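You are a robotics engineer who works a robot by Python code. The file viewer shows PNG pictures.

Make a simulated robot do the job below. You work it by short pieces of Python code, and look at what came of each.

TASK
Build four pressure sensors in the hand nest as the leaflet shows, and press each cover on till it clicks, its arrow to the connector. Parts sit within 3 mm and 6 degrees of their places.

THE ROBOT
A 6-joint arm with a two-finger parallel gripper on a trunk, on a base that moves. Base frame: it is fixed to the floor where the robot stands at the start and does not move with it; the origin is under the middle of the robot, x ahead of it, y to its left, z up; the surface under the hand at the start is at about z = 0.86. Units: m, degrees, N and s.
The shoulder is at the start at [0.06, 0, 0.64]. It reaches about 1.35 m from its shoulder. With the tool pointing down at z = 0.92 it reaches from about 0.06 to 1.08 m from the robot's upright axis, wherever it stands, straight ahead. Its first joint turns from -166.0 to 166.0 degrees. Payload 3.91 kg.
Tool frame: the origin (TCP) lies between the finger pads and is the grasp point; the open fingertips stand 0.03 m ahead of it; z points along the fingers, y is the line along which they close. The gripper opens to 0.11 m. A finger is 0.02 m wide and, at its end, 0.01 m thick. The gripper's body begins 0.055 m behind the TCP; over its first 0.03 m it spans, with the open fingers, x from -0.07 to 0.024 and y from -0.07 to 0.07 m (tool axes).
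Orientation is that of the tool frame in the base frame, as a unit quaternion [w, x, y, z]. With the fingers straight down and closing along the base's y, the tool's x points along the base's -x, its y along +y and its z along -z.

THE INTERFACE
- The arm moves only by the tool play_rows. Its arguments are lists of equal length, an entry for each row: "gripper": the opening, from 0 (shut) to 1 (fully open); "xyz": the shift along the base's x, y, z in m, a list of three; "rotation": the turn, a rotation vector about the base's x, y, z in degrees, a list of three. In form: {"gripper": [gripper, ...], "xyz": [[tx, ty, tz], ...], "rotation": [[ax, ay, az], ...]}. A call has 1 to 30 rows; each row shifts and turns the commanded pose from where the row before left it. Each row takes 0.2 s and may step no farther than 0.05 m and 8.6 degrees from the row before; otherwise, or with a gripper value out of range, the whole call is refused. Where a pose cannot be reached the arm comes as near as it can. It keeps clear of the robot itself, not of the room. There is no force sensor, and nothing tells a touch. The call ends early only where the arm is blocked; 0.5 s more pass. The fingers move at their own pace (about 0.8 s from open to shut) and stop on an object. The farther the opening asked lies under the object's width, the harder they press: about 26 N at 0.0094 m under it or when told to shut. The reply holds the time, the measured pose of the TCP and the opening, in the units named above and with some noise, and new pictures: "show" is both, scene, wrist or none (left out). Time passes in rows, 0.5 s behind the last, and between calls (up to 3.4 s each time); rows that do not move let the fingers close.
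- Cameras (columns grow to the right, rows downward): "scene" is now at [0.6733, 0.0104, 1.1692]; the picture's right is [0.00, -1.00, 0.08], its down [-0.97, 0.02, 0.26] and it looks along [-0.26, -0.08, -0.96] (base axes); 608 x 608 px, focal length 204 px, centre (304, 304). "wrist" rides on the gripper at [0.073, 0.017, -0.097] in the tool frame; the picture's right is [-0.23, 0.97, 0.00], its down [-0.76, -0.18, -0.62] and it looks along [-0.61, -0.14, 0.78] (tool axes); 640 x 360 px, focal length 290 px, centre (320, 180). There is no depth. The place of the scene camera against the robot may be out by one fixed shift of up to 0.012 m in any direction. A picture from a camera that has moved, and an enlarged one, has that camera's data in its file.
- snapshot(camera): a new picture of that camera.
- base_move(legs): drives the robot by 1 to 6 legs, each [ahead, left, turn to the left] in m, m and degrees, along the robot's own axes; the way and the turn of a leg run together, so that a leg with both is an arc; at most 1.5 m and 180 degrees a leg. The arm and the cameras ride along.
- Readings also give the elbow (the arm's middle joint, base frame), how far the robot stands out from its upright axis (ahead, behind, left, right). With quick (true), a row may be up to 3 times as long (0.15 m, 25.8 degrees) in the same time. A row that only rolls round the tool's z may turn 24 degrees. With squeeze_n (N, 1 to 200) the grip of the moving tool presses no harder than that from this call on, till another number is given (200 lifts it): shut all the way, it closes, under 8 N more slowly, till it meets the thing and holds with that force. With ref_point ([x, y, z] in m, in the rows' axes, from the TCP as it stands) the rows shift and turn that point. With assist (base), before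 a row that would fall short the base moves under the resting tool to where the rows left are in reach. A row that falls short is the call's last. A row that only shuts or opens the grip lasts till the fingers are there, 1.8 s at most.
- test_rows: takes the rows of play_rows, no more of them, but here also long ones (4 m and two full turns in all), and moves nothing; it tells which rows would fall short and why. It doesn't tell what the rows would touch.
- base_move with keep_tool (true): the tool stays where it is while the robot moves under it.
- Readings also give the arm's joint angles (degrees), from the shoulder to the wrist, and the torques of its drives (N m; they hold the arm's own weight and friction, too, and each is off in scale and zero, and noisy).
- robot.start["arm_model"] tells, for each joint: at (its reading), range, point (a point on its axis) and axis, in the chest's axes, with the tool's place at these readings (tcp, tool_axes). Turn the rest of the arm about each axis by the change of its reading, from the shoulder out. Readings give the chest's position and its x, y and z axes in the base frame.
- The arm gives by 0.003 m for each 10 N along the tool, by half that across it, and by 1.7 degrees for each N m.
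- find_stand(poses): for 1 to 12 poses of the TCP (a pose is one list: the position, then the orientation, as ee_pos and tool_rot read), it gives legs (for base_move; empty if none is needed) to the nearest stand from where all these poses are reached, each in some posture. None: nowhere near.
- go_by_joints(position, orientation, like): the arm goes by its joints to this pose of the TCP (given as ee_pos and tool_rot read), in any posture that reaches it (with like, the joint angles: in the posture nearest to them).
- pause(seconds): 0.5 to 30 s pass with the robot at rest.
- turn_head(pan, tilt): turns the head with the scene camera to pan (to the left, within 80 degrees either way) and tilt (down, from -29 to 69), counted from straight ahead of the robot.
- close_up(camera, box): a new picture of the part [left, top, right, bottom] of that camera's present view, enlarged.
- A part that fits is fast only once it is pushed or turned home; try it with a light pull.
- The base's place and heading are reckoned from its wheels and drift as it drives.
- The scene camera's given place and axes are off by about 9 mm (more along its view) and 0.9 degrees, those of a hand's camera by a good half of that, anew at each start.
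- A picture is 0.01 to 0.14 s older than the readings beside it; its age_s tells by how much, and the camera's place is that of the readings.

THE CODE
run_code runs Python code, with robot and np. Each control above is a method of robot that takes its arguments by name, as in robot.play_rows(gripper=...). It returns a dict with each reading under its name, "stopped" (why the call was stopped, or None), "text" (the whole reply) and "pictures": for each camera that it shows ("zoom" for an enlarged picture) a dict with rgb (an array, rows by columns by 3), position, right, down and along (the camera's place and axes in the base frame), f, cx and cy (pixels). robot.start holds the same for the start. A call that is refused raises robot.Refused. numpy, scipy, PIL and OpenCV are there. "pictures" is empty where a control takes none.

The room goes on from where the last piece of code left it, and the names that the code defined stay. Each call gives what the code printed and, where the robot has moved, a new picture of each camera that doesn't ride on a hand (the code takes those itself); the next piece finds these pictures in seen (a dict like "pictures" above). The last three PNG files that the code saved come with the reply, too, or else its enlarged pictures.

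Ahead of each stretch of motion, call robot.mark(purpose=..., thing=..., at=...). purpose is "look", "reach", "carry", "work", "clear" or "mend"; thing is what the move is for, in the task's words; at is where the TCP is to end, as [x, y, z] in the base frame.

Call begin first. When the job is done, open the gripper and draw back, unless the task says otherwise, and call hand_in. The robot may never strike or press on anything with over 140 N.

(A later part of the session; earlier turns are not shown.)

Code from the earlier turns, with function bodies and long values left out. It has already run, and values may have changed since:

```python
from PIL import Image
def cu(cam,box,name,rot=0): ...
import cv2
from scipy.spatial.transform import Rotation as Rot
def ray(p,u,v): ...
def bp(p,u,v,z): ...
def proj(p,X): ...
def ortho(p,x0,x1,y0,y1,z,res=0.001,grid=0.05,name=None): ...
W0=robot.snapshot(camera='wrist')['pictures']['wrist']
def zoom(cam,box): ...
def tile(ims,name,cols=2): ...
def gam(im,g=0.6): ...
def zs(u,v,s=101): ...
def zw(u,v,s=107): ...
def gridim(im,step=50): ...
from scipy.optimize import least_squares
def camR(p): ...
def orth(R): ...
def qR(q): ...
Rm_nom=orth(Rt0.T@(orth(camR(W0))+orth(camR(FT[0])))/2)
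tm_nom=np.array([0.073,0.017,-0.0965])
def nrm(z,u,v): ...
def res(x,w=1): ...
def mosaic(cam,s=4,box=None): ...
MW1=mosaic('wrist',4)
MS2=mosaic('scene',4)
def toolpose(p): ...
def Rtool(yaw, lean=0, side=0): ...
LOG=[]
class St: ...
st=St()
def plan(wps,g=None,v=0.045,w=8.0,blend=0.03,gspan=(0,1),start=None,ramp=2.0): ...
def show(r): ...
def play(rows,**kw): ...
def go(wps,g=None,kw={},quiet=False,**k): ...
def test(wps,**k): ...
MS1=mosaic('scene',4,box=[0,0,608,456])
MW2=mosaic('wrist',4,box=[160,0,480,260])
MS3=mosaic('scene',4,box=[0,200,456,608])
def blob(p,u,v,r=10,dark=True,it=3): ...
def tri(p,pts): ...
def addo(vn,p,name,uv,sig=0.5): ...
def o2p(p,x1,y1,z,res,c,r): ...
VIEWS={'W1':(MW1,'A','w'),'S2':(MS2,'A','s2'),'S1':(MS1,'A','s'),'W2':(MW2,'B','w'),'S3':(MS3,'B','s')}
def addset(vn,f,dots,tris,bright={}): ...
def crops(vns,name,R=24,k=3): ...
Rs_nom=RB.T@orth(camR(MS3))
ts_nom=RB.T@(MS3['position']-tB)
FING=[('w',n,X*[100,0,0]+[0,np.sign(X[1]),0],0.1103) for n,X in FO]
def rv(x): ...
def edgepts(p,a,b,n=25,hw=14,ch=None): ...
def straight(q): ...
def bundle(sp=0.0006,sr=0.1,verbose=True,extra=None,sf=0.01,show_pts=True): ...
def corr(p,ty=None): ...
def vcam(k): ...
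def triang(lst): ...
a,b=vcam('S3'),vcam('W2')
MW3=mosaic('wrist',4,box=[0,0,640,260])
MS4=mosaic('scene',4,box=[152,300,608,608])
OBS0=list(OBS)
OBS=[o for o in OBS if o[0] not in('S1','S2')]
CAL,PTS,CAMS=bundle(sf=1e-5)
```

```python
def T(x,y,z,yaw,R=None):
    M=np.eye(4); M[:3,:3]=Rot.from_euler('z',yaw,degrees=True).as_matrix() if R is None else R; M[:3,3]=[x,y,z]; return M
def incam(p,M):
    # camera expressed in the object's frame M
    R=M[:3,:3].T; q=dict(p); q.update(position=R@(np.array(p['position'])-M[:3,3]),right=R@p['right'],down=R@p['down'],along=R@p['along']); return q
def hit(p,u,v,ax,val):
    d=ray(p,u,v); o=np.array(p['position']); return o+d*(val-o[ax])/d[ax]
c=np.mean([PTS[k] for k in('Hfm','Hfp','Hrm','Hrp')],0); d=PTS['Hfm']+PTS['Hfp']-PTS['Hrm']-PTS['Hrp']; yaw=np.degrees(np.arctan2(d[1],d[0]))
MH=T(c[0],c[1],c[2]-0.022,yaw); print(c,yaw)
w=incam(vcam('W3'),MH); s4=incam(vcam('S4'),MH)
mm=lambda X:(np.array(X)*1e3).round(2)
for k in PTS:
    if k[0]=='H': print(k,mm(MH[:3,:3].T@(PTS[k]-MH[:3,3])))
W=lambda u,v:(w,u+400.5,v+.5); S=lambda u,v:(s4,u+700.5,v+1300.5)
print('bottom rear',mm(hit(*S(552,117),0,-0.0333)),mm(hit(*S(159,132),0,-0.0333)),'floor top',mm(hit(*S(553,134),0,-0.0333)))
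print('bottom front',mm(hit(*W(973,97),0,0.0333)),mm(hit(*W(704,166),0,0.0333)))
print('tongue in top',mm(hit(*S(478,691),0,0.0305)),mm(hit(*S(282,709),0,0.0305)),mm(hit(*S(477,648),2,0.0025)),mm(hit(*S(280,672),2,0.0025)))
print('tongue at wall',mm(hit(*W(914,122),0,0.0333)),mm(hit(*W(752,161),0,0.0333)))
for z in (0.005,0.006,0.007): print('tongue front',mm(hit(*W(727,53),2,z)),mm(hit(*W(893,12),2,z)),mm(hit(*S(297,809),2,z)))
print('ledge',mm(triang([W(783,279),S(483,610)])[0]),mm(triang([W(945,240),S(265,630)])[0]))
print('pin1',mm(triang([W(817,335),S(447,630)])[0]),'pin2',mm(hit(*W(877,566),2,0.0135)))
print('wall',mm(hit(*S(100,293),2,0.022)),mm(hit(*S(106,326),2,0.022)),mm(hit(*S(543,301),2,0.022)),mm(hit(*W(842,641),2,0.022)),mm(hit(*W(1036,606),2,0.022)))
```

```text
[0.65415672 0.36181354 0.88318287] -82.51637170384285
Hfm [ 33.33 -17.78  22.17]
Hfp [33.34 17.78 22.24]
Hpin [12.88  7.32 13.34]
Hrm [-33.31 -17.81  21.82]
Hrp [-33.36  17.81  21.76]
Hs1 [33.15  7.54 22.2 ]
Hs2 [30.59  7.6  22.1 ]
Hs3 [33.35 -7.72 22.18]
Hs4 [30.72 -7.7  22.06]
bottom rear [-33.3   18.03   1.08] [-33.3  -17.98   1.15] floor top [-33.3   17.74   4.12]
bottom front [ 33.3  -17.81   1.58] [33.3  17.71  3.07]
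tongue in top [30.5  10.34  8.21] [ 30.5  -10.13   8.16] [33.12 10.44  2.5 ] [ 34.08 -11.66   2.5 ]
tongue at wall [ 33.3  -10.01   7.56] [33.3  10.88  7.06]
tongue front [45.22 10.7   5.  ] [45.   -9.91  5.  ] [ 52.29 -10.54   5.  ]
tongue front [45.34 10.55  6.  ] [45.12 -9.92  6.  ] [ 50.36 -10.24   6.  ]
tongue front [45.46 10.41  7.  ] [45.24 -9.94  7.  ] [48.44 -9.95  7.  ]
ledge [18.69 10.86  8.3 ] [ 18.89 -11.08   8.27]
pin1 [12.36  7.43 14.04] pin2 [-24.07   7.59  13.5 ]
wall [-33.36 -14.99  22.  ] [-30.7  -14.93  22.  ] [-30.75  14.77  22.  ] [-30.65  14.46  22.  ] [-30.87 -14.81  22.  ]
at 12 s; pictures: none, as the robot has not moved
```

```python
tC,RC_=toolpose(MW3); print(mm(RC_.T@(MS4['position']-tC)-ts_nom),Rot.from_matrix(Rs_nom.T@RC_.T@orth(camR(MS4))).as_rotvec(degrees=True).round(3))
class Model:
    def __init__(s): s.boxes=[]; s.cyls=[]; s.P=[]; s.D=[]; s.sil=[]
    def line(s,a,b,step=1.5,m=0.6):
        a=np.array(a,float);b=np.array(b,float);L=np.linalg.norm(b-a)
        if L<2*m+0.2: return
        n=max(1,int((L-2*m)/step)+1)
        for t in (np.linspace(m,L-m,n) if n>1 else [L/2]): s.P.append((a+(b-a)*t/L)/1e3); s.D.append((b-a)/L)
    def poly(s,pts,z=None,closed=True,**k):
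        pts=[list(p)+([z] if z is not None else []) for p in pts]
        for i in range(len(pts)-(0 if closed else 1)): s.line(pts[i],pts[(i+1)%len(pts)],**k)
    def circle(s,x,y,z,r,n=20):
        for a in np.arange(n)*2*np.pi/n: s.P.append(np.array([x+r*np.cos(a),y+r*np.sin(a),z])/1e3); s.D.append(np.array([-np.sin(a),np.cos(a),0]))
    def box(s,x0,x1,y0,y1,z0,z1,edges=''):
        s.boxes.append(np.array([[min(x0,x1),min(y0,y1),z0],[max(x0,x1),max(y0,y1),z1]])/1e3)
        c=[(x0,y0),(x1,y0),(x1,y1),(x0,y1)]
        if 't' in edges: s.poly(c,z1)
        if 'b' in edges: s.poly(c,z0)
        if 'v' in edges:
            for x,y in c: s.line([x,y,z0],[x,y,z1])
    def cyl(s,x,y,r,z0,z1,sil=True):
        s.cyls.append(np.array([x,y,r,z0,z1])/1e3)
        if sil: s.sil.append(np.array([x,y,r,z0,z1])/1e3)
    def pts(s,o):
        P=list(s.P);D=list(s.D)
        for x,y,r,z0,z1 in s.sil:
            v=o[:2]-[x,y]; d=np.linalg.norm(v)
            if d<r*1.5: continue
            a0=np.arctan2(v[1],v[0]); da=np.arccos(r/d)
            for a in (a0+da,a0-da):
                for z in np.arange(z0+0.001,z1-0.0009,0.001): P.append(np.array([x+r*np.cos(a),y+r*np.sin(a),z])); D.append(np.array([0,0,1.]))
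        return np.array(P),np.array(D)
def occluded(o,P,model,shr=0.00015):
    d=P-o; occ=np.zeros(len(P),bool); L=np.linalg.norm(d,axis=1)
    with np.errstate(divide='ignore',invalid='ignore'):
        for b in model.boxes:
            t0=(b[0]+shr-o)/d; t1=(b[1]-shr-o)/d
            tn=np.minimum(t0,t1).max(1); tf=np.maximum(t0,t1).min(1)
            occ|=(tn<tf)&(tn<1)&(tf>0)
        for x,y,r,z0,z1 in model.cyls:
            oo=o[:2]-[x,y]; a=(d[:,:2]**2).sum(1); b=d[:,:2]@oo; c=oo@oo-(r-shr)**2; ds=b*b-a*c
            sq=np.sqrt(np.maximum(ds,0)); ta=(-b-sq)/a; tb=(-b+sq)/a
            tz0=(z0+shr-o[2])/d[:,2]; tz1=(z1-shr-o[2])/d[:,2]
            tn=np.maximum(ta,np.minimum(tz0,tz1)); tf=np.minimum(tb,np.maximum(tz0,tz1))
            occ|=(ds>0)&(tn<tf)&(tn<1)&(tf>0)
    return occ
def handmodel(w):
    m=Model(); h=w*500
    for sg in (1,-1):
        m.box(-10.5,10.5,sg*(h-0.2),sg*(h+11),0,28.8); m.box(-12,12,sg*(h-0.2),sg*(h+20),-56,6)
    m.box(-24,26,-70,70,-90,-54); return m
def xf(M,P): return P@M[:3,:3].T+M[:3,3]
inv=np.linalg.inv
def samples(p,model,M,occ,margin=-0.0003):
    o=np.array(p['position']); om=xf(inv(M),o); P,D=model.pts(om)
    ok=~occluded(om,P,model); Pw=xf(M,P)
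    for m2,M2 in occ: ok&=~occluded(xf(inv(M2),o),xf(inv(M2),Pw),m2,margin)
    uv=proj(p,Pw); h,w=p['rgb'].shape[:2]
    ok&=(uv[:,0]>6)&(uv[:,0]<w-6)&(uv[:,1]>6)&(uv[:,1]<h-6)&((Pw-o)@p['along']>0.01)
    return P[ok],D[ok]
def prep(p):
    if 'g' not in p: p['g']=cv2.GaussianBlur(np.sqrt(p['rgb'].astype(np.float32)+4)*16,(0,0),0.8)
    return p['g']
def search(p,P,D,M,rad):
    Pw=xf(M,P); uv=proj(p,Pw); t=proj(p,Pw+D@M[:3,:3].T*1e-4)-uv; ln=np.linalg.norm(t,axis=1); t/=ln[:,None]+1e-12; n=np.c_[-t[:,1],t[:,0]]
    sc=p['f']/((Pw-p['position'])@p['along'])   # px per m
    K=41; s_=np.linspace(-1,1,K)[None,:]*np.maximum(rad*sc,3)[:,None]; g=prep(p)
    pr=0
    for k in (-3,-1.5,0,1.5,3):
        a=[]
        for e in (-0.8,0.8):
            X=(uv[:,0,None]+k*t[:,0,None]+(s_+e)*n[:,0,None]-.5).astype(np.float32); Y=(uv[:,1,None]+k*t[:,1,None]+(s_+e)*n[:,1,None]-.5).astype(np.float32)
            a.append(cv2.remap(g,X,Y,cv2.INTER_LINEAR,borderMode=cv2.BORDER_REPLICATE))
        pr=pr+(a[1]-a[0])/5
    mag=np.linalg.norm(pr,axis=2); scv=mag*np.exp(-0.5*(np.linspace(-1,1,K)/0.9)**2)
    pk=np.zeros_like(mag,bool); pk[:,1:-1]=(mag[:,1:-1]>=mag[:,:-2])&(mag[:,1:-1]>=mag[:,2:])
    i=np.argmax(scv*pk,1); ar=np.arange(len(P)); m=mag[ar,i]*pk[ar,i]
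    wt=np.clip((m-3)/12,0,1)*np.clip(ln/(sc*1e-4)*2,0,1)
    return uv+s_[ar,i][:,None]*n,n,wt,sc
def fit(model,M,cams,occ=(),dof='xyzabc',rads=(3,2,1.2,0.8,0.5,0.4,0.3),verbose=True,prior=None):
    # dof: translation x y z and rotation a b c about the object's own axes
    idx=['xyzabc'.index(k) for k in dof]; M=M.copy()
    for rad in rads:
      for _ in range(2):
        J=[];E=[];Wt=[];cn=[]
        for p in cams:
            P,D=samples(p,model,M,occ)
            if len(P)==0: cn.append(0); continue
            q,n,wt,sc=search(p,P,D,M,rad/1e3); uv=proj(p,xf(M,P)); e=((q-uv)*n).sum(1)/sc
            j=[]
            for k in range(6):
                dx=np.zeros(6);dx[k]=1e-5; Md=M@T(*dx[:3],0,R=rv(dx[3:])); j.append(((proj(p,xf(Md,P))-uv)*n).sum(1)/sc/1e-5)
            J.append(np.array(j).T);E.append(e);Wt.append(wt*p.get('wt',1));cn.append(int((wt>0.2).sum()))
        J=np.concatenate(J)[:,idx];E=np.concatenate(E);Wt=np.concatenate(Wt); x=np.zeros(len(idx)); c=max(rad*0.35,0.12)/1e3
        reg=np.diag([1e-3 if k<3 else 1e-6 for k in idx])
        for _ in range(8):
            w=Wt/(1+((E-J@x)/c)**2); H=J.T@(J*w[:,None])+reg; x=np.linalg.solve(H,J.T@(w*E))
        dx=np.zeros(6);dx[idx]=x; M=M@T(*dx[:3],0,R=rv(dx[3:]))
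    r=E-J@x; inl=(np.abs(r)<0.0002)&(Wt>0.2)
    fit.score=inl.sum()/max(1,len(r))
    if verbose: print('fit',fmt(M),'n',cn,'of',len(r),'inl',inl.sum(),'rms %.2f'%(np.sqrt((r[inl]**2).mean())*1e3))
    return M
def fmt(M):
    e=Rot.from_matrix(M[:3,:3]).as_euler('ZYX',degrees=True); return 'xyz %s yaw %.2f pitch %.2f roll %.2f'%(mm(M[:3,3]),e[0]%360,e[1],e[2])
def overlay(cams,items,occ=(),name='a.png',pad=60,size=760,g=0.7,focus=None):
    ims=[]
    for p in cams:
        uvs=[]
        for k,(model,M) in enumerate(items):
            P,D=samples(p,model,M,list(occ)+[it for j,it in enumerate(items) if j!=k],margin=0.0001); uvs.append(proj(p,xf(M,P)) if len(P) else np.zeros((0,2)))
        a=np.concatenate(uvs if focus is None else [uvs[k] for k in focus])
        if len(a)==0: continue
        h,w=p['rgb'].shape[:2]; x0,y0=np.maximum(a.min(0)-pad,0).astype(int); x1,y1=np.minimum(a.max(0)+pad,[w,h]).astype(int)
        k=size/max(x1-x0,y1-y0); im=cv2.resize(gam(p['rgb'][y0:y1,x0:x1],g),None,fx=k,fy=k,interpolation=cv2.INTER_AREA if k<1 else cv2.INTER_CUBIC)
        for uv,col in zip(uvs,[(255,255,0),(0,255,255),(255,0,255),(0,255,0),(255,128,0)]*3):
            for u,v in uv: cv2.circle(im,(int(((u-x0)*k-.5)*16),int(((v-y0)*k-.5)*16)),18,col,-1,cv2.LINE_AA,4)
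        ims.append(im)
    tile(ims,name,cols=2)
def housing():
    m=Model(); L,Wd,Ht,t=33.4,17.85,21,2.75
    m.box(-L,L,-Wd,Wd,0,2.8,'b')
    for sg in(1,-1):
        m.box(-L,L,sg*(Wd-t),sg*Wd,0,Ht); m.box(L-t,L,sg*7.65,sg*Wd,0,Ht); m.box(-L+t,18.8,sg*11,sg*(Wd-t),0,7.2)
        m.line([-30,sg*11,7.2],[18.8,sg*11,7.2]); m.line([18.8,sg*11,7.2],[18.8,sg*15,7.2])
        for x in(L,L-t): m.line([x,sg*7.65,7],[x,sg*7.65,Ht])
        for x in(L,-L): m.line([x,sg*Wd,0],[x,sg*Wd,Ht])
    m.box(-L,-L+t,-Wd,Wd,0,Ht); m.box(L-t,45.8,-10.2,10.2,0,7)
    m.poly([(L,10.2),(45.8,10.2),(45.8,-10.2),(L,-10.2)],7,closed=False); m.poly([(L,10.2),(45.8,10.2),(45.8,-10.2),(L,-10.2)],0,closed=False)
    m.poly([(L,7.65),(L,Wd),(-L,Wd),(-L,-Wd),(L,-Wd),(L,-7.65),(L-t,-7.65),(L-t,-Wd+t),(-L+t,-Wd+t),(-L+t,Wd-t),(L-t,Wd-t),(L-t,7.65)],Ht)
    for x in(12.2,-24): m.cyl(x,7.5,1.4,2.8,11.5)
    return m
HOUS=housing()
def mounts():
    return T(*(tm_nom+CAL[:3]),0,R=Rm_nom@rv(CAL[3:6])),T(*(ts_nom+CAL[6:9]),0,R=Rs_nom@rv(CAL[9:12]))
def setcam(p,M):
    q=dict(p); q.update(position=M[:3,3],right=M[:3,0],down=M[:3,1],along=M[:3,2]); return q
def pair(pw,ps,w):
    t,R=toolpose(pw); Mt=T(*t,0,R=R); Mw,Ms=mounts()
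    prep(pw)
    if ps is not None: prep(ps)
    return dict(Mt=Mt,cams=[setcam(pw,Mt@Mw)]+([setcam(ps,Mt@Ms)] if ps is not None else []),hand=(handmodel(w),Mt),w=w)
V=pair(MW3,MS4,0.0574)
MH=T(0.6542,0.3618,0.8622,-82.5)
for cs in (V['cams'][:1],V['cams'][1:],V['cams']): MH1=fit(HOUS,MH,cs,[V['hand']])
overlay(V['cams'],[(HOUS,MH1)],[V['hand']])
```

```text
[ 1.23 -0.44 -0.3 ] [ 0.029 -0.082  0.002]
fit xyz [654.12 361.92 862.37] yaw 277.43 pitch -0.80 roll 0.11 n [454] of 459 inl 384 rms 0.09
fit xyz [653.48 363.15 861.68] yaw 277.54 pitch -0.26 roll -0.00 n [404] of 411 inl 380 rms 0.07
fit xyz [653.69 362.64 861.2 ] yaw 277.63 pitch -0.47 roll -0.29 n [394, 318] of 871 inl 564 rms 0.11
at 12 s; pictures: a.png
```

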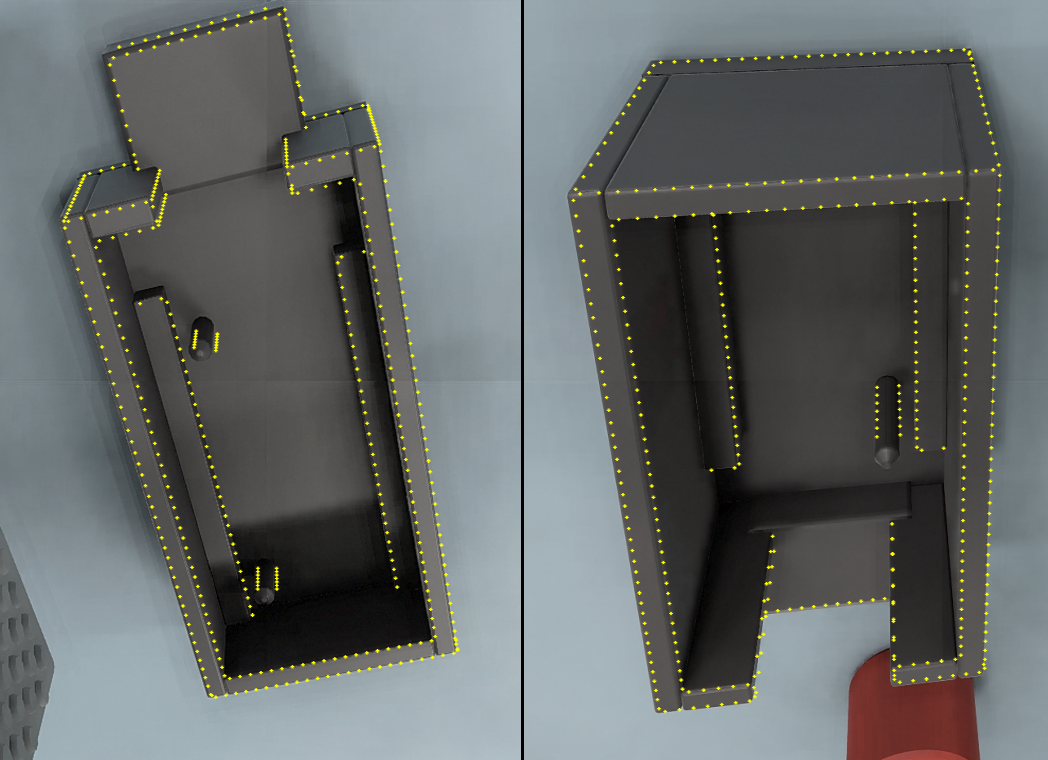

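```python
def meanpose(pw,ps=None,r=None):
    L=[];Rs=[]
    t,R=toolpose(pw); L.append(t); Rs.append(R)
    if ps is not None:
        R2=orth(camR(ps))@Rs_nom.T; L.append(np.array(ps['position'])-R@ts_nom); Rs.append(R2)
    if r is not None: L.append(np.array(r['ee_pos'])); Rs.append(qR(r['tool_rot']))
    meanpose.spread=(mm(np.array(L)-np.mean(L,0)),[Rot.from_matrix(x@R.T).as_rotvec(degrees=True).round(2) for x in Rs[1:]])
    return T(*np.mean(L,0),0,R=orth(np.mean(Rs,0)))
STOP={'A':meanpose(MW1,MS1,MS1['r']),'B':meanpose(MW2,MS3,MW2['r'])}; print(meanpose.spread)
STOP['C']=meanpose(MW3,MS4,MW3['r']); print(meanpose.spread)
VIEWS={k:v for k,v in VIEWS.items() if k not in('S1','S2')}
def bundle(sp=0.0004,sr=0.07,verbose=True,extra=None,sf=1e-5,show_pts=True):
    from collections import Counter
    cnt=Counter(o[1] for o in OBS)
    names=sorted(k for k in cnt if cnt[k]>1); poses=sorted({v[1] for v in VIEWS.values()})
    ob=[o for o in OBS if o[1] in names]
    P0=[]
    for nme in names:
        if nme in PTS: P0.append(PTS[nme]); continue
        o=[o for o in ob if o[1]==nme][0]; p=VIEWS[o[0]][0]
        P0.append(bp(corr(p),*(o[2]*p['f']+[p['cx'],p['cy']]),0.875))
    n0=23; n1=n0+6*len(poses)
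    x=np.r_[CAL,np.zeros(6*len(poses)),np.ravel(P0)]
    def cams(x):
        C={}; Mo={'w':T(*(tm_nom+x[:3]),0,R=Rm_nom@rv(x[3:6])),'s':T(*(ts_nom+x[6:9]),0,R=Rs_nom@rv(x[9:12]))}
        for k,(p,ps,ty) in VIEWS.items():
            e=x[n0+6*poses.index(ps):][:6]; M=STOP[ps].copy(); M[:3,3]+=e[:3]; M[:3,:3]=rv(e[3:])@M[:3,:3]; M=M@Mo[ty]
            C[k]=(M[:3,3],M[:3,:3])
        return C
    vi=[o[0] for o in ob]; pi=[names.index(o[1]) for o in ob]; N=np.array([o[2] for o in ob]); SG=np.array([o[3] for o in ob])
    isw=np.array([VIEWS[k][2]=='w' for k in vi])
    def res(x):
        C=cams(x); P=x[n1:].reshape(-1,3)
        T_=np.array([C[k][0] for k in vi]); R=np.array([C[k][1] for k in vi])
        fs=np.where(isw,1+x[21],1+x[22])[:,None]
        c=np.einsum('nji,nj->ni',R,P[pi]-T_); o=list(((c[:,:2]/c[:,2:]*fs-N)/SG[:,None]).ravel())
        Rw=Rm_nom@rv(x[3:6]); Rs=Rs_nom@rv(x[9:12])
        for ty,n,sg,w in FING:
            X=np.array([sg[0]*(0.01+x[12]),sg[1]*(w/2+x[14]),0.03+x[13]])
            if ty=='w': c=Rw.T@(X-tm_nom-x[:3]); s_=0.00012; f=1+x[21]
            else: c=Rs.T@(X-ts_nom-x[6:9]); s_=0.0004; f=1+x[22]
            o+=list((c[:2]/c[2]*f-n)*c[2]/s_)
        o+=list(x[:3]/0.005)+list(x[3:6]/np.radians(0.6))+list(x[6:9]/0.012)+list(x[9:12]/np.radians(1))+[x[12]/0.001,(x[13]+0.002)/0.0001,x[14]/0.001]+list(x[15:18]/0.008)+list(x[18:21]/np.radians(0.5))+list(x[21:23]/sf)
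        E=x[n0:n1].reshape(-1,6); o+=list((E[:,:3]/sp).ravel())+list((E[:,3:]/np.radians(sr)).ravel())
        if extra: o+=list(extra(dict(zip(names,P))))
        return np.array(o)
    s=least_squares(res,x,x_scale=0.001,loss='soft_l1',f_scale=2.0,max_nfev=60)
    x=s.x; sd=np.sqrt(np.diag(np.linalg.inv(s.jac.T@s.jac)))
    if verbose:
        print('cost',round(s.cost,1),len(s.fun),len(x),'focal',x[21:23].round(4),sd[21:23].round(4))
        print('w',(x[:3]*1e3).round(2),np.degrees(x[3:6]).round(2),'+-',(sd[:3]*1e3).round(2),np.degrees(sd[3:6]).round(2))
        print('s',(x[6:9]*1e3).round(2),np.degrees(x[9:12]).round(2),'+-',(sd[6:9]*1e3).round(2),np.degrees(sd[9:12]).round(2))
        print('finger',(x[12:15]*1e3).round(2),(sd[12:15]*1e3).round(2))
        for i,k in enumerate(poses): print(k,(x[n0+6*i:][:3]*1e3).round(2),np.degrees(x[n0+6*i+3:][:3]).round(2))
        if show_pts:
            for i,k in enumerate(names): print(k,x[n1+3*i:][:3].round(4),end=' | ')
        print('\nbad',[(vi[i],names[pi[i]],s.fun[2*i:2*i+2].round(1)) for i in range(len(vi)) if np.abs(s.fun[2*i:2*i+2]).max()>3],'fing',np.abs(s.fun[2*len(vi):][:2*len(FING)]).max().round(1))
    return x[:n0],dict(zip(names,x[n1:].reshape(-1,3))),cams(x)
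CAL,PTS,CAMS=bundle()
def pair(pw,ps,r):
    Mt=meanpose(pw,ps if ps is not None else seen.get('scene') if False else ps,r); Mw,Ms=mounts(); w=r['width']
    prep(pw)
    if ps is not None: prep(ps)
    return dict(Mt=Mt,cams=[setcam(pw,Mt@Mw)]+([setcam(ps,Mt@Ms)] if ps is not None else []),hand=(handmodel(w),Mt),w=w,raw=(pw,ps,r))
V=pair(MW3,MS4,MW3['r'])
for cs in (V['cams'][:1],V['cams'][1:],V['cams']): MH1=fit(HOUS,MH,cs,[V['hand']])
print('tool',fmt(V['Mt']@T(0,0,0,0,R=np.diag([1,-1,-1]))))
```

```text
(array([[ 0.21, -0.02, -0.32],
       [ 0.21, -0.02, -0.32],
       [-0.41,  0.03,  0.64]]), [array([ 0., -0.,  0.]), array([-0.01, -0.15,  0.08])])
(array([[-0.42,  0.74, -0.35],
       [ 0.17, -0.42, -0.04],
       [ 0.25, -0.33,  0.39]]), [array([ 0.02,  0.08, -0.02]), array([-0.11,  0.03, -0.  ])])
cost 12.9 197 116 focal [ 0. -0.] [0. 0.]
w [-8.38 -4.07  3.45] [ 0.01  0.39 -0.58] +- [0.26 0.25 0.35] [0.08 0.09 0.05]
s [ 7.32  1.48 16.87] [-0.28  0.39 -0.45] +- [0.29 0.19 0.21] [0.11 0.09 0.09]
finger [-0.29 -2.    0.81] [0.05 0.1  0.12]
A [-0.13  0.01 -0.1 ] [-0.01  0.03 -0.01]
B [0.14 0.16 0.1 ] [ 0.01 -0.01  0.03]
C [-0.01 -0.16  0.01] [ 0.01 -0.   -0.01]
A0 [0.4564 0.1942 0.8694] | A1 [0.4718 0.1966 0.8692] | A2 [0.4636 0.2079 0.8692] | B0 [0.7629 0.2775 0.8692] | B1 [0.7559 0.2637 0.8693] | B2 [0.7699 0.2637 0.8692] | G1 [0.7245 0.3346 0.8622] | G2 [0.7212 0.3627 0.8612] | G3 [0.7719 0.3412 0.8624] | G4 [0.7682 0.3689 0.862 ] | Hfm [0.6411 0.3261 0.8827] | Hfp [0.6765 0.3307 0.8828] | Hpin [0.6634 0.3497 0.8739] | Hrm [0.6324 0.3923 0.8825] | Hrp [0.6678 0.397  0.8823] | Hs1 [0.6663 0.3296 0.8827] | Hs2 [0.666  0.3321 0.8826] | Hs3 [0.6511 0.3274 0.8827] | Hs4 [0.6508 0.33   0.8826] | L2 [0.6833 0.1658 0.8642] | dA [0.4835 0.2137 0.8793] | dB [0.7631 0.2441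 0.879 ] | dG [0.7465 0.3518 0.8742] | hG1 [0.7295 0.3419 0.8623] | hG2 [0.7657 0.3467 0.8622] | 
bad [] fing 1.1
fit xyz [654.54 361.19 862.46] yaw 277.40 pitch -0.93 roll 0.13 n [454] of 459 inl 388 rms 0.09
fit xyz [654.34 361.86 861.75] yaw 277.53 pitch -0.06 roll -0.07 n [404] of 411 inl 381 rms 0.07
fit xyz [654.36 361.71 861.66] yaw 277.49 pitch -0.14 roll -0.07 n [452, 404] of 871 inl 681 rms 0.09
tool xyz [654.75 361.53 934.01] yaw 277.29 pitch -0.22 roll -0.34
at 12 s; pictures: none, as the robot has not moved
```

```python
FLIP=T(0,0,0,0,R=np.diag([1.,-1,-1]))
TIP=0.028; ZT=0.8612
def sync(V): st.p=V['Mt'][:3,3].copy(); st.R=V['Mt'][:3,:3].copy()
def hold(n,g=None,**kw):
    g=st.g if g is None else g
    r=play(dict(gripper=[g]*n,xyz=[[0,0,0]]*n,rotation=[[0,0,0]]*n),**kw); st.g=g; st.r=r; return r
def seq(steps,kw={},quiet=False):
    # steps: list of ('go',wps,opts) or ('grip',g,n); played as one flowing call
    R_={'gripper':[],'xyz':[],'rotation':[]}
    for s_ in steps:
        if s_[0]=='go':
            rows,p,R,g1,B=plan(s_[1],**(s_[2] if len(s_)>2 else {})); st.p,st.R,st.g=p,R,g1
        else:
            st.g=s_[1] if s_[1] is not None else st.g; n=s_[2]; rows=dict(gripper=[st.g]*n,xyz=[[0,0,0]]*n,rotation=[[0,0,0]]*n)
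        for k in R_: R_[k]+=rows[k]
    r=play(R_,**kw); st.r=r
    if r['stopped']: st.p=np.array(r['ee_pos']); st.R=qR(r['tool_rot'])
    if not quiet: print(len(R_['gripper']),'rows'); show(r)
    return r
G=lambda w:w/0.1103
sync(V)
r=seq([('go',[([0.6544,0.3617,ZT+0.0105+TIP],Rtool(277.5))],dict(v=0.02)),('grip',G(0.026),1)])
ortho(vcam('S3'),0.25,0.47,-0.15,0.26,0.875,res=0.0003,name='a.png',grid=0.02)
print(triang([(vcam('S3'),*(o[2]*MS3['f']+1216)) for o in OBS0 if o[1]=='s1' and o[0]=='S3']+[(corr(MS1),*(o[2]*MS3['f']+1216)) for o in OBS0 if o[1]=='s1' and o[0]=='S1']))
```

```text
5 rows
t 13.2 pos [0.6547, 0.3619, 0.9022] cmd [0.6544 0.3617 0.8997] w 0.0348 stop None
 rot err [ 0.09 -0.08 -0.12] q [-12.8, 17.8, 0.0, 85.4, 0.1, 76.4, -84.5] tq [-0.15, -43.58, -0.11, -21.4, -0.03, 0.03, -0.15] out [0.873, 0.305, 0.305, 0.305] elbow [0.1199, 0.2404, 1.1875]
(array([0.40894278, 0.22773536, 0.88296684]), [array([0.3, 0.1]), array([-0.1,  0.2])])
at 13 s; pictures: scene, a.png
```

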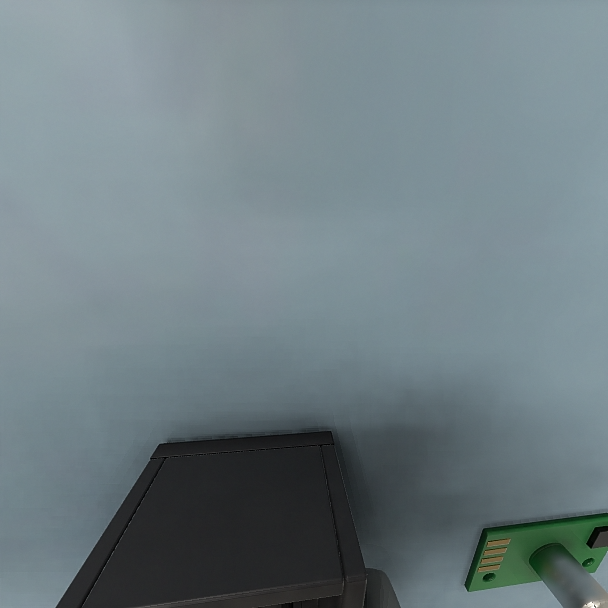

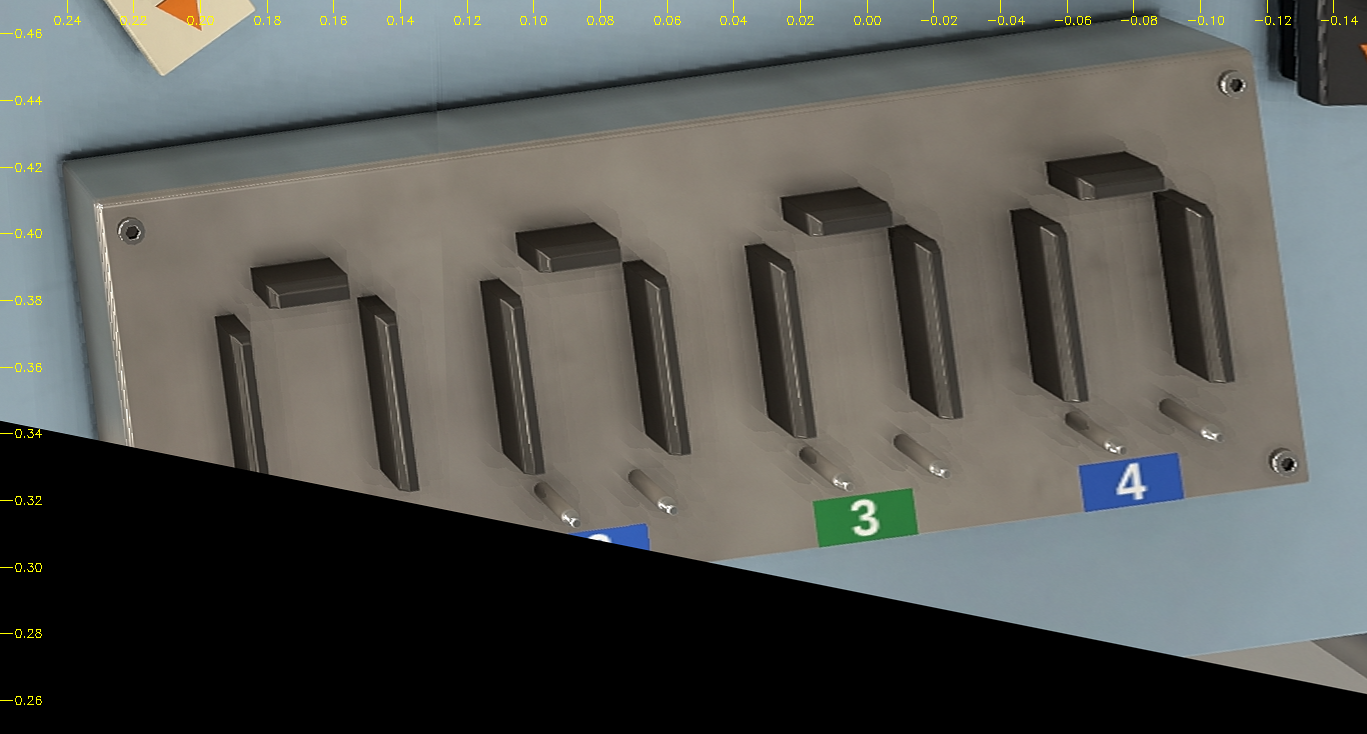

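```python
def look(boxw=[160,0,480,270],boxs=[152,304,456,608],r=None,s=4):
    pw=mosaic('wrist',s,box=boxw); ps=mosaic('scene',s,box=boxs) if boxs is not None else None
    V=pair(pw,ps,st.r if r is None else r); print('tool',fmt(V['Mt']@FLIP),'w',V['w']); return V
def crop(V,name='a.png',bw=[160,0,480,270],bs=[152,304,456,608],g=0.7,k=1.0):
    ims=[gam(p['rgb'][b[1]*4:b[3]*4,b[0]*4:b[2]*4],g) for p,b in zip(V['cams'],(bw,bs))]
    for i,im in enumerate(ims): Image.fromarray(cv2.resize(im,None,fx=k,fy=k,interpolation=cv2.INTER_AREA)).save(name.replace('.png','%d.png'%i))
robot.mark(purpose='carry',thing='housing',at=[0.352,0.169,0.916])
r=seq([('go',[([0.6544,0.3617,0.955],None),([0.352,0.169,0.965],Rtool(187.3)),([0.352,0.169,0.938],None)])])
V=look([0,0,640,270],[0,152,608,608]); VD=V
crop(V,bw=[60,0,500,270],bs=[100,300,608,608],k=0.8)
```

```text
16 rows
t 17.5 pos [0.3531, 0.1675, 0.9386] cmd [0.352 0.169 0.938] w 0.0348 stop None
 rot err [-0.45 -0.14  0.04] q [2.6, -13.5, 0.0, 116.9, -0.4, 76.3, -9.7] tq [-0.54, -12.49, 0.92, -21.5, -0.16, -0.03, -0.02] out [0.634, 0.305, 0.305, 0.305] elbow [-0.1931, 0.1955, 1.2277]
tool xyz [352.79 168.48 938.44] yaw 187.30 pitch 0.21 roll 0.31 w 0.0348
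at 17 s; pictures: scene, a0.png, a1.png
```

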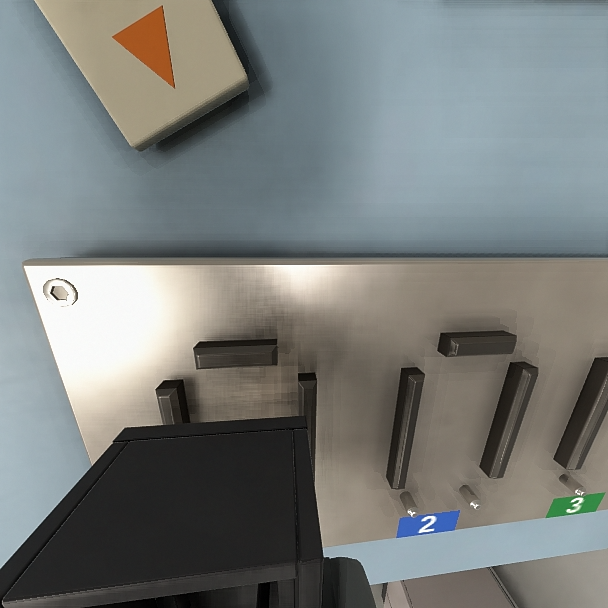

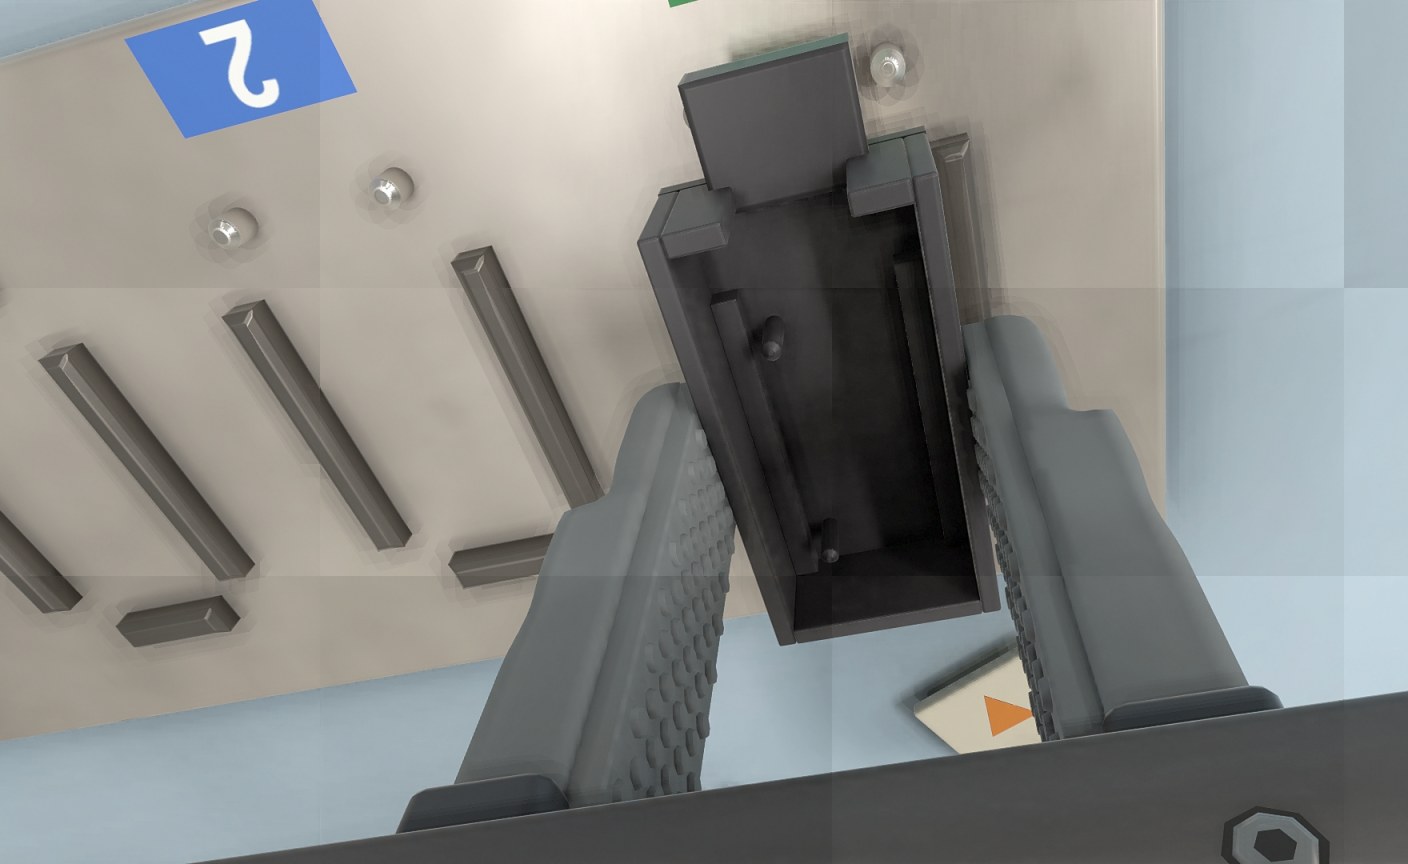

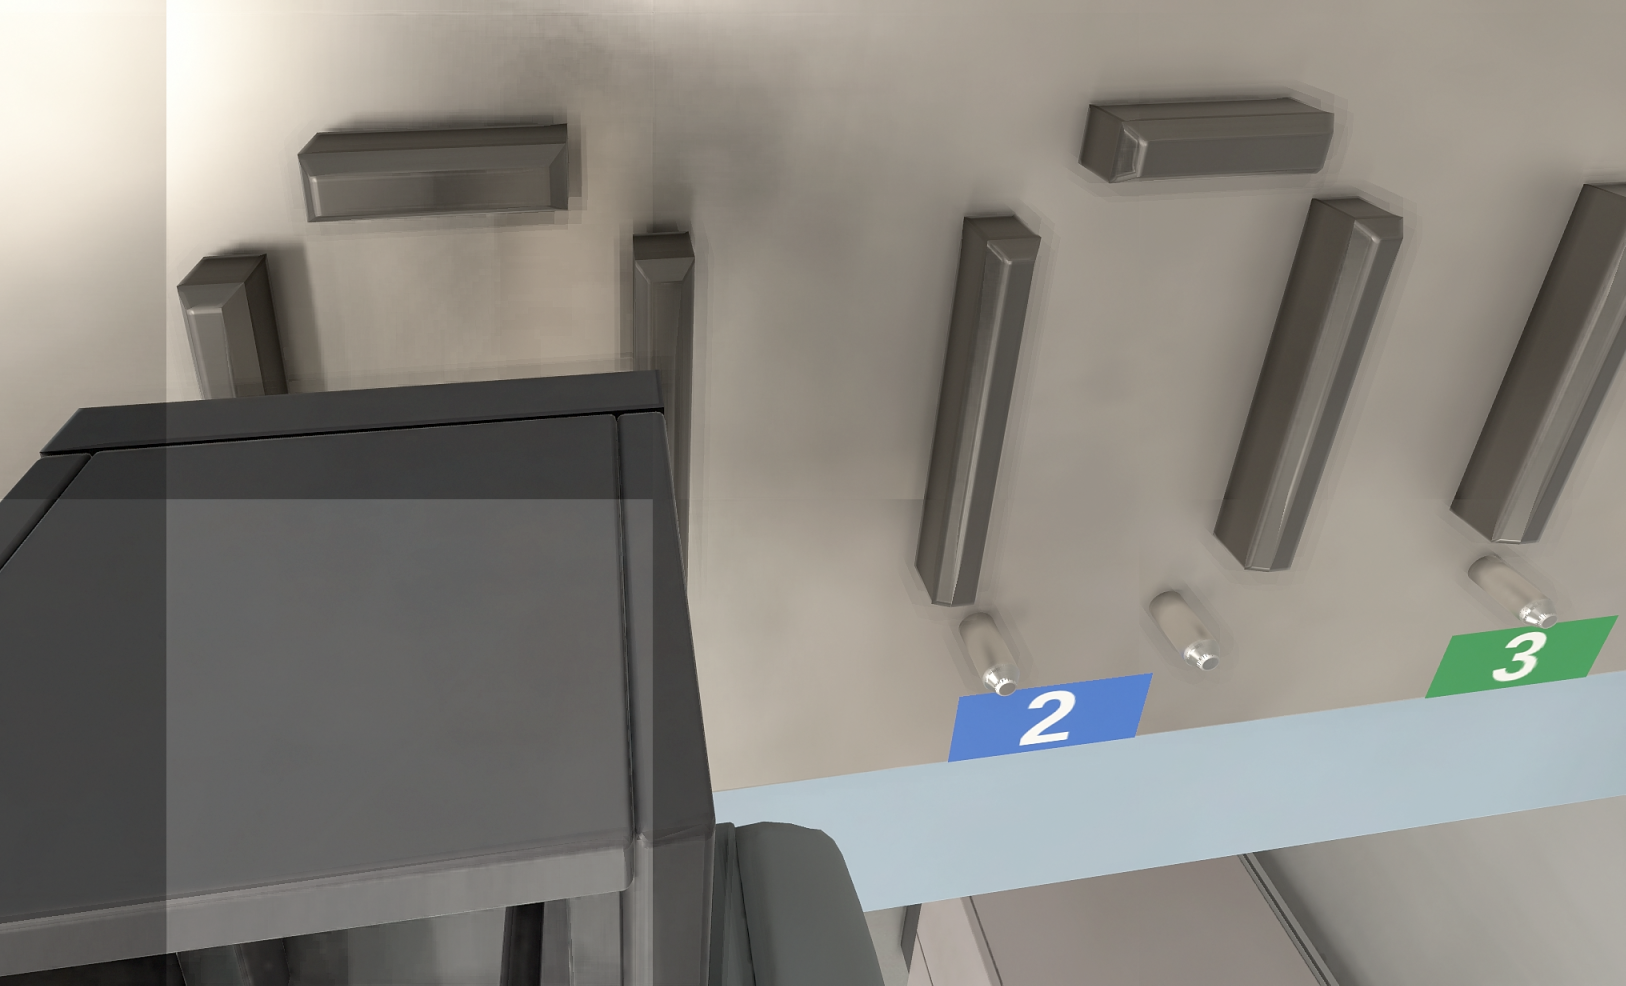

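```python
VIEWS['W4']=(VD['raw'][0],'D','w'); VIEWS['S5']=(VD['raw'][1],'D','s'); STOP['D']=VD['Mt']
fw=lambda c,r:np.array([(c+.5)/0.8+240,(r+.5)/0.8]); fs=lambda c,r:np.array([(c+.5)/0.8+400,(r+.5)/0.8+1200])
addset('W4',fw,{},dict(A=[(1036,714),(990,737),(985,696)]) if False else {},dict(l2a=(125,39),l2b=(185,138),l2c=(357,92),p2a=(383,195),p2b=(221,236),r2a=(492,246),r2b=(264,300),r3a=(82,343),A1=(990,737),A2=(985,696)))
addset('S5',fs,{},{},dict(l2a=(1135,737),l2b=(1152,673),l2c=(959,697),p2a=(1006,687),p2b=(1209,662),r2a=(916,566),r2b=(1214,533),r3a=(1450,509),l3c=(1452,636),l3b=(1618,616),l3d=(1425,698),p3a=(1547,621)))
addset('S5',lambda c,r:np.array([c*4+2.,r*4+2.]),{},{},dict(s1=(59,292.5)))
p=VIEWS['S5'][0]
f3=lambda c,r:o2p(vcam('S3'),0.47,0.26,0.875,0.0003,c,r)
addset('S3',f3,{},{},dict(l2b=(647,524),l3c=(813,502),l3b=(912,488),l3d=(819,546),p2a=(576,524),p2b=(672,511),p3a=(848,487)))
OBS=[o for o in OBS if not(o[0]=='S5' and o[1]=='s1')]
crops(['W4','S5'],'a.png')
CAL,PTS,CAMS=bundle()
```

```text
cost 376.2 261 158 focal [-0.  0.] [0. 0.]
w [-7.91 -3.53  3.45] [-0.2   0.24 -0.63] +- [0.26 0.25 0.34] [0.09 0.09 0.05]
s [ 6.52  1.76 16.68] [-0.31  0.62 -0.55] +- [0.31 0.18 0.22] [0.11 0.08 0.09]
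finger [-0.25 -2.    0.91] [0.05 0.1  0.12]
A [-0.47  0.26 -0.06] [0.03 0.06 0.08]
B [-0.13 -0.13 -0.07] [ 0.04 -0.11 -0.03]
C [ 0.47 -0.1  -0.47] [ 0.02  0.01 -0.04]
D [ 0.12 -0.02  0.72] [-0.02 -0.    0.04]
A0 [0.457  0.1937 0.8677] | A1 [0.4727 0.1965 0.8681] | A2 [0.4639 0.2069 0.8668] | B0 [0.7643 0.2776 0.8689] | B1 [0.7574 0.2637 0.8688] | B2 [0.7713 0.2638 0.8688] | G1 [0.7255 0.3348 0.8616] | G2 [0.7223 0.363  0.8605] | G3 [0.7731 0.3415 0.862 ] | G4 [0.7695 0.3694 0.8616] | Hfm [0.6416 0.3262 0.8821] | Hfp [0.6772 0.3308 0.8822] | Hpin [0.664  0.3499 0.8732] | Hrm [0.6327 0.3928 0.8818] | Hrp [0.6684 0.3975 0.8816] | Hs1 [0.6669 0.3297 0.8821] | Hs2 [0.6666 0.3322 0.882 ] | Hs3 [0.6516 0.3275 0.8821] | Hs4 [0.6513 0.3301 0.882 ] | L2 [0.6847 0.1654 0.8635] | dA [0.4842 0.2134 0.8778] | dB [0.7645 0.2441 0.8787] | dG [0.7476 0.3521 0.8738] | hG1 [0.7305 0.3422 0.8617] | hG2 [0.767  0.347  0.8618] | l2a [0.3011 0.0653 0.8742] | l2b [0.3151 0.067  0.8739] | l2c [0.3112 0.0974 0.8741] | l3b [ 0.329  -0.0084  0.8759] | l3c [0.3224 0.018  0.8742] | l3d [0.3112 0.0198 0.8758] | p2a [0.3248 0.0986 0.8805] | p2b [0.3281 0.0698 0.8801] | p3a [0.3373 0.0207 0.8816] | r2a [0.3366 0.1135 0.8735] | r2b [0.3412 0.0667 0.8722] | r3a [0.3468 0.0285 0.8727] | 
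bad [('W3', 'dG', array([-2.3,  4.3])), ('W4', 'l2b', array([ 3.3, -2.8])), ('W4', 'l2c', array([ 4.5, -1.6])), ('W4', 'p2a', array([ 4.4, -1.8])), ('W4', 'p2b', array([ 3.9, -5.8])), ('W4', 'r2a', array([18.9, -1.5])), ('W4', 'r2b', array([ 4. , -8.3])), ('W4', 'r3a', array([ 1.5, -4.6])), ('W4', 'A1', array([-1.5, -5.9])), ('W4', 'A2', array([36.8,  4.1])), ('S5', 'l2a', array([12.3, -0.3])), ('S5', 'l2b', array([12.8, -0.5])), ('S5', 'l2c', array([18.9, -0.1])), ('S5', 'p2a', array([17.8, -0. ])), ('S5', 'p2b', array([ 8.5, -0.2])), ('S5', 'r2a', array([ 3.8, -0.1])), ('S5', 'r2b', array([ 3.9, -0.3]))] fing 1.1
at 17 s; pictures: a.png
```

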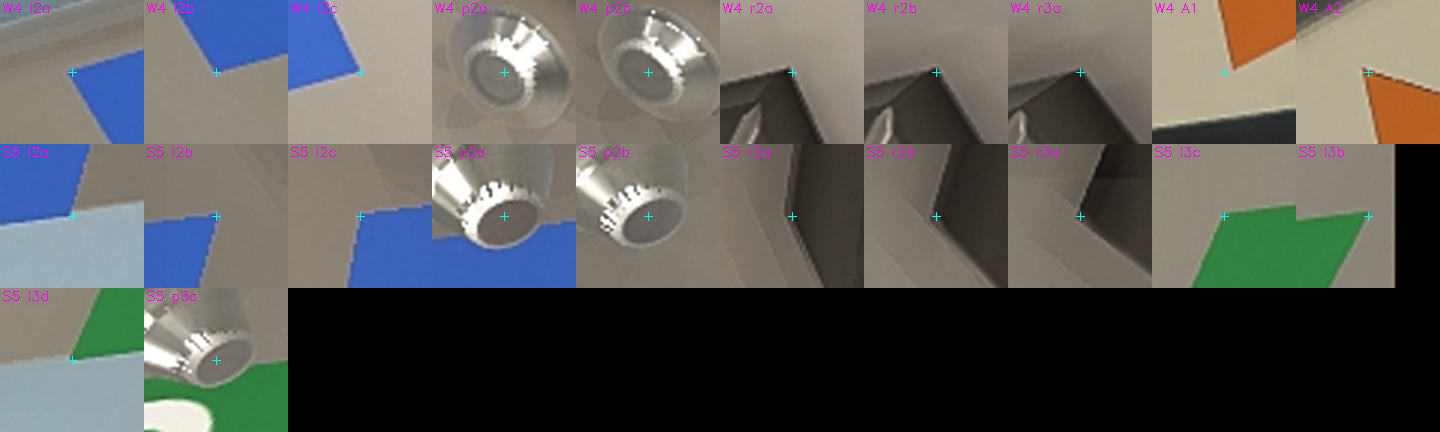

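```python
print([l['head pan, tilt'] for l in LOG]); meanpose(*VD['raw']); print(meanpose.spread)
OBS=[o for o in OBS if not(o[0]=='W4' and o[1] in('A1','A2'))]
addset('W4',fw,{},{},dict(A0=(985,696),A1=(992,736),A2=(1036,714)))
keep=list(OBS); OBS=[o for o in OBS if o[0]!='S5']
CAL,PTS,CAMS=bundle()
for o in keep:
    if o[0]=='S5' and o[1] in PTS: print(o[1],(o[2]*815+1216-proj(vcam('S5'),PTS[o[1]])).round(1))
w,s5=vcam('W4'),vcam('S5')
for o in keep:
    if o[0]=='S5':
        q=[x for x in keep if x[0]=='W4' and x[1]==o[1]]
        if q: print(o[1],triang([(s5,*(o[2]*815+1216)),(w,*(q[0][2]*w['f']+[1280,720]))]))
```

```text
[[-4.7, 14.8], [-4.7, 14.8], [-4.7, 14.8], [-4.7, 14.8]]
(array([[ 0.13,  1.56,  0.21],
       [-0.44, -0.58, -0.37],
       [ 0.31, -0.98,  0.16]]), [array([0.02, 0.06, 0.01]), array([-0.24,  0.18,  0.06])])
cost 16.0 221 131 focal [ 0. -0.] [0. 0.]
w [-8.48 -4.08  3.54] [ 0.02  0.39 -0.58] +- [0.23 0.24 0.34] [0.08 0.09 0.05]
s [ 7.36  1.43 16.89] [-0.3   0.37 -0.41] +- [0.29 0.19 0.21] [0.1  0.09 0.08]
finger [-0.3  -2.    0.77] [0.05 0.1  0.12]
A [-0.01  0.19 -0.15] [ 0.01  0.02 -0.03]
B [0.14 0.19 0.1 ] [ 0.02 -0.01  0.03]
C [-0.03 -0.13  0.13] [ 0.01 -0.01 -0.01]
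D [-0.1  -0.26 -0.07] [-0.02  0.01  0.  ]
A0 [0.4564 0.1946 0.8697] | A1 [0.4718 0.1969 0.8695] | A2 [0.4637 0.2081 0.8696] | B0 [0.7627 0.2776 0.8694] | B1 [0.7557 0.2638 0.8695] | B2 [0.7697 0.2638 0.8694] | G1 [0.7244 0.3346 0.8624] | G2 [0.7211 0.3627 0.8614] | G3 [0.7718 0.3412 0.8626] | G4 [0.7681 0.3689 0.8622] | Hfm [0.6411 0.3262 0.8829] | Hfp [0.6765 0.3308 0.8829] | Hpin [0.6634 0.3497 0.874 ] | Hrm [0.6324 0.3923 0.8826] | Hrp [0.6678 0.397  0.8825] | Hs1 [0.6662 0.3296 0.8829] | Hs2 [0.666  0.3322 0.8828] | Hs3 [0.6511 0.3275 0.8829] | Hs4 [0.6508 0.3301 0.8828] | L2 [0.6831 0.166  0.8644] | dA [0.4836 0.214  0.8795] | dB [0.7629 0.2442 0.8793] | dG [0.7464 0.3518 0.8744] | hG1 [0.7294 0.3419 0.8625] | hG2 [0.7656 0.3467 0.8624] | l2b [0.3146 0.0686 0.8765] | p2a [0.324  0.0993 0.883 ] | p2b [0.3278 0.0711 0.883 ] | 
bad [] fing 1.2
l2b [-39.1 -35.1]
p2a [-44.8 -41.7]
p2b [-41.3 -40.5]
l2a (array([0.30054072, 0.06694262, 0.87385804]), [array([16.1,  6.3]), array([12. , -7.7])])
l2b (array([0.31438613, 0.06857658, 0.87359848]), [array([17.5,  6.2]), array([11.5, -7.9])])
l2c (array([0.31042334, 0.09904924, 0.87373754]), [array([20.8,  7.1]), array([16.5, -8.5])])
p2a (array([0.32391998, 0.09993624, 0.88008701]), [array([20.8,  7.1]), array([13.7, -8. ])])
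p2b (array([0.32782452, 0.07080985, 0.88003763]), [array([18. ,  6.2]), array([ 9.6, -7.5])])
r2a (array([0.33543839, 0.11184136, 0.87296235]), [array([21.4,  5.6]), array([14.5, -7.4])])
r2b (array([0.3413242 , 0.06757063, 0.87256871]), [array([16.6,  4.3]), array([ 8.2, -6.8])])
r3a (array([0.34649273, 0.02980451, 0.87253953]), [array([12.2,  2.7]), array([ 4.7, -4.9])])
at 17 s; pictures: none, as the robot has not moved
```

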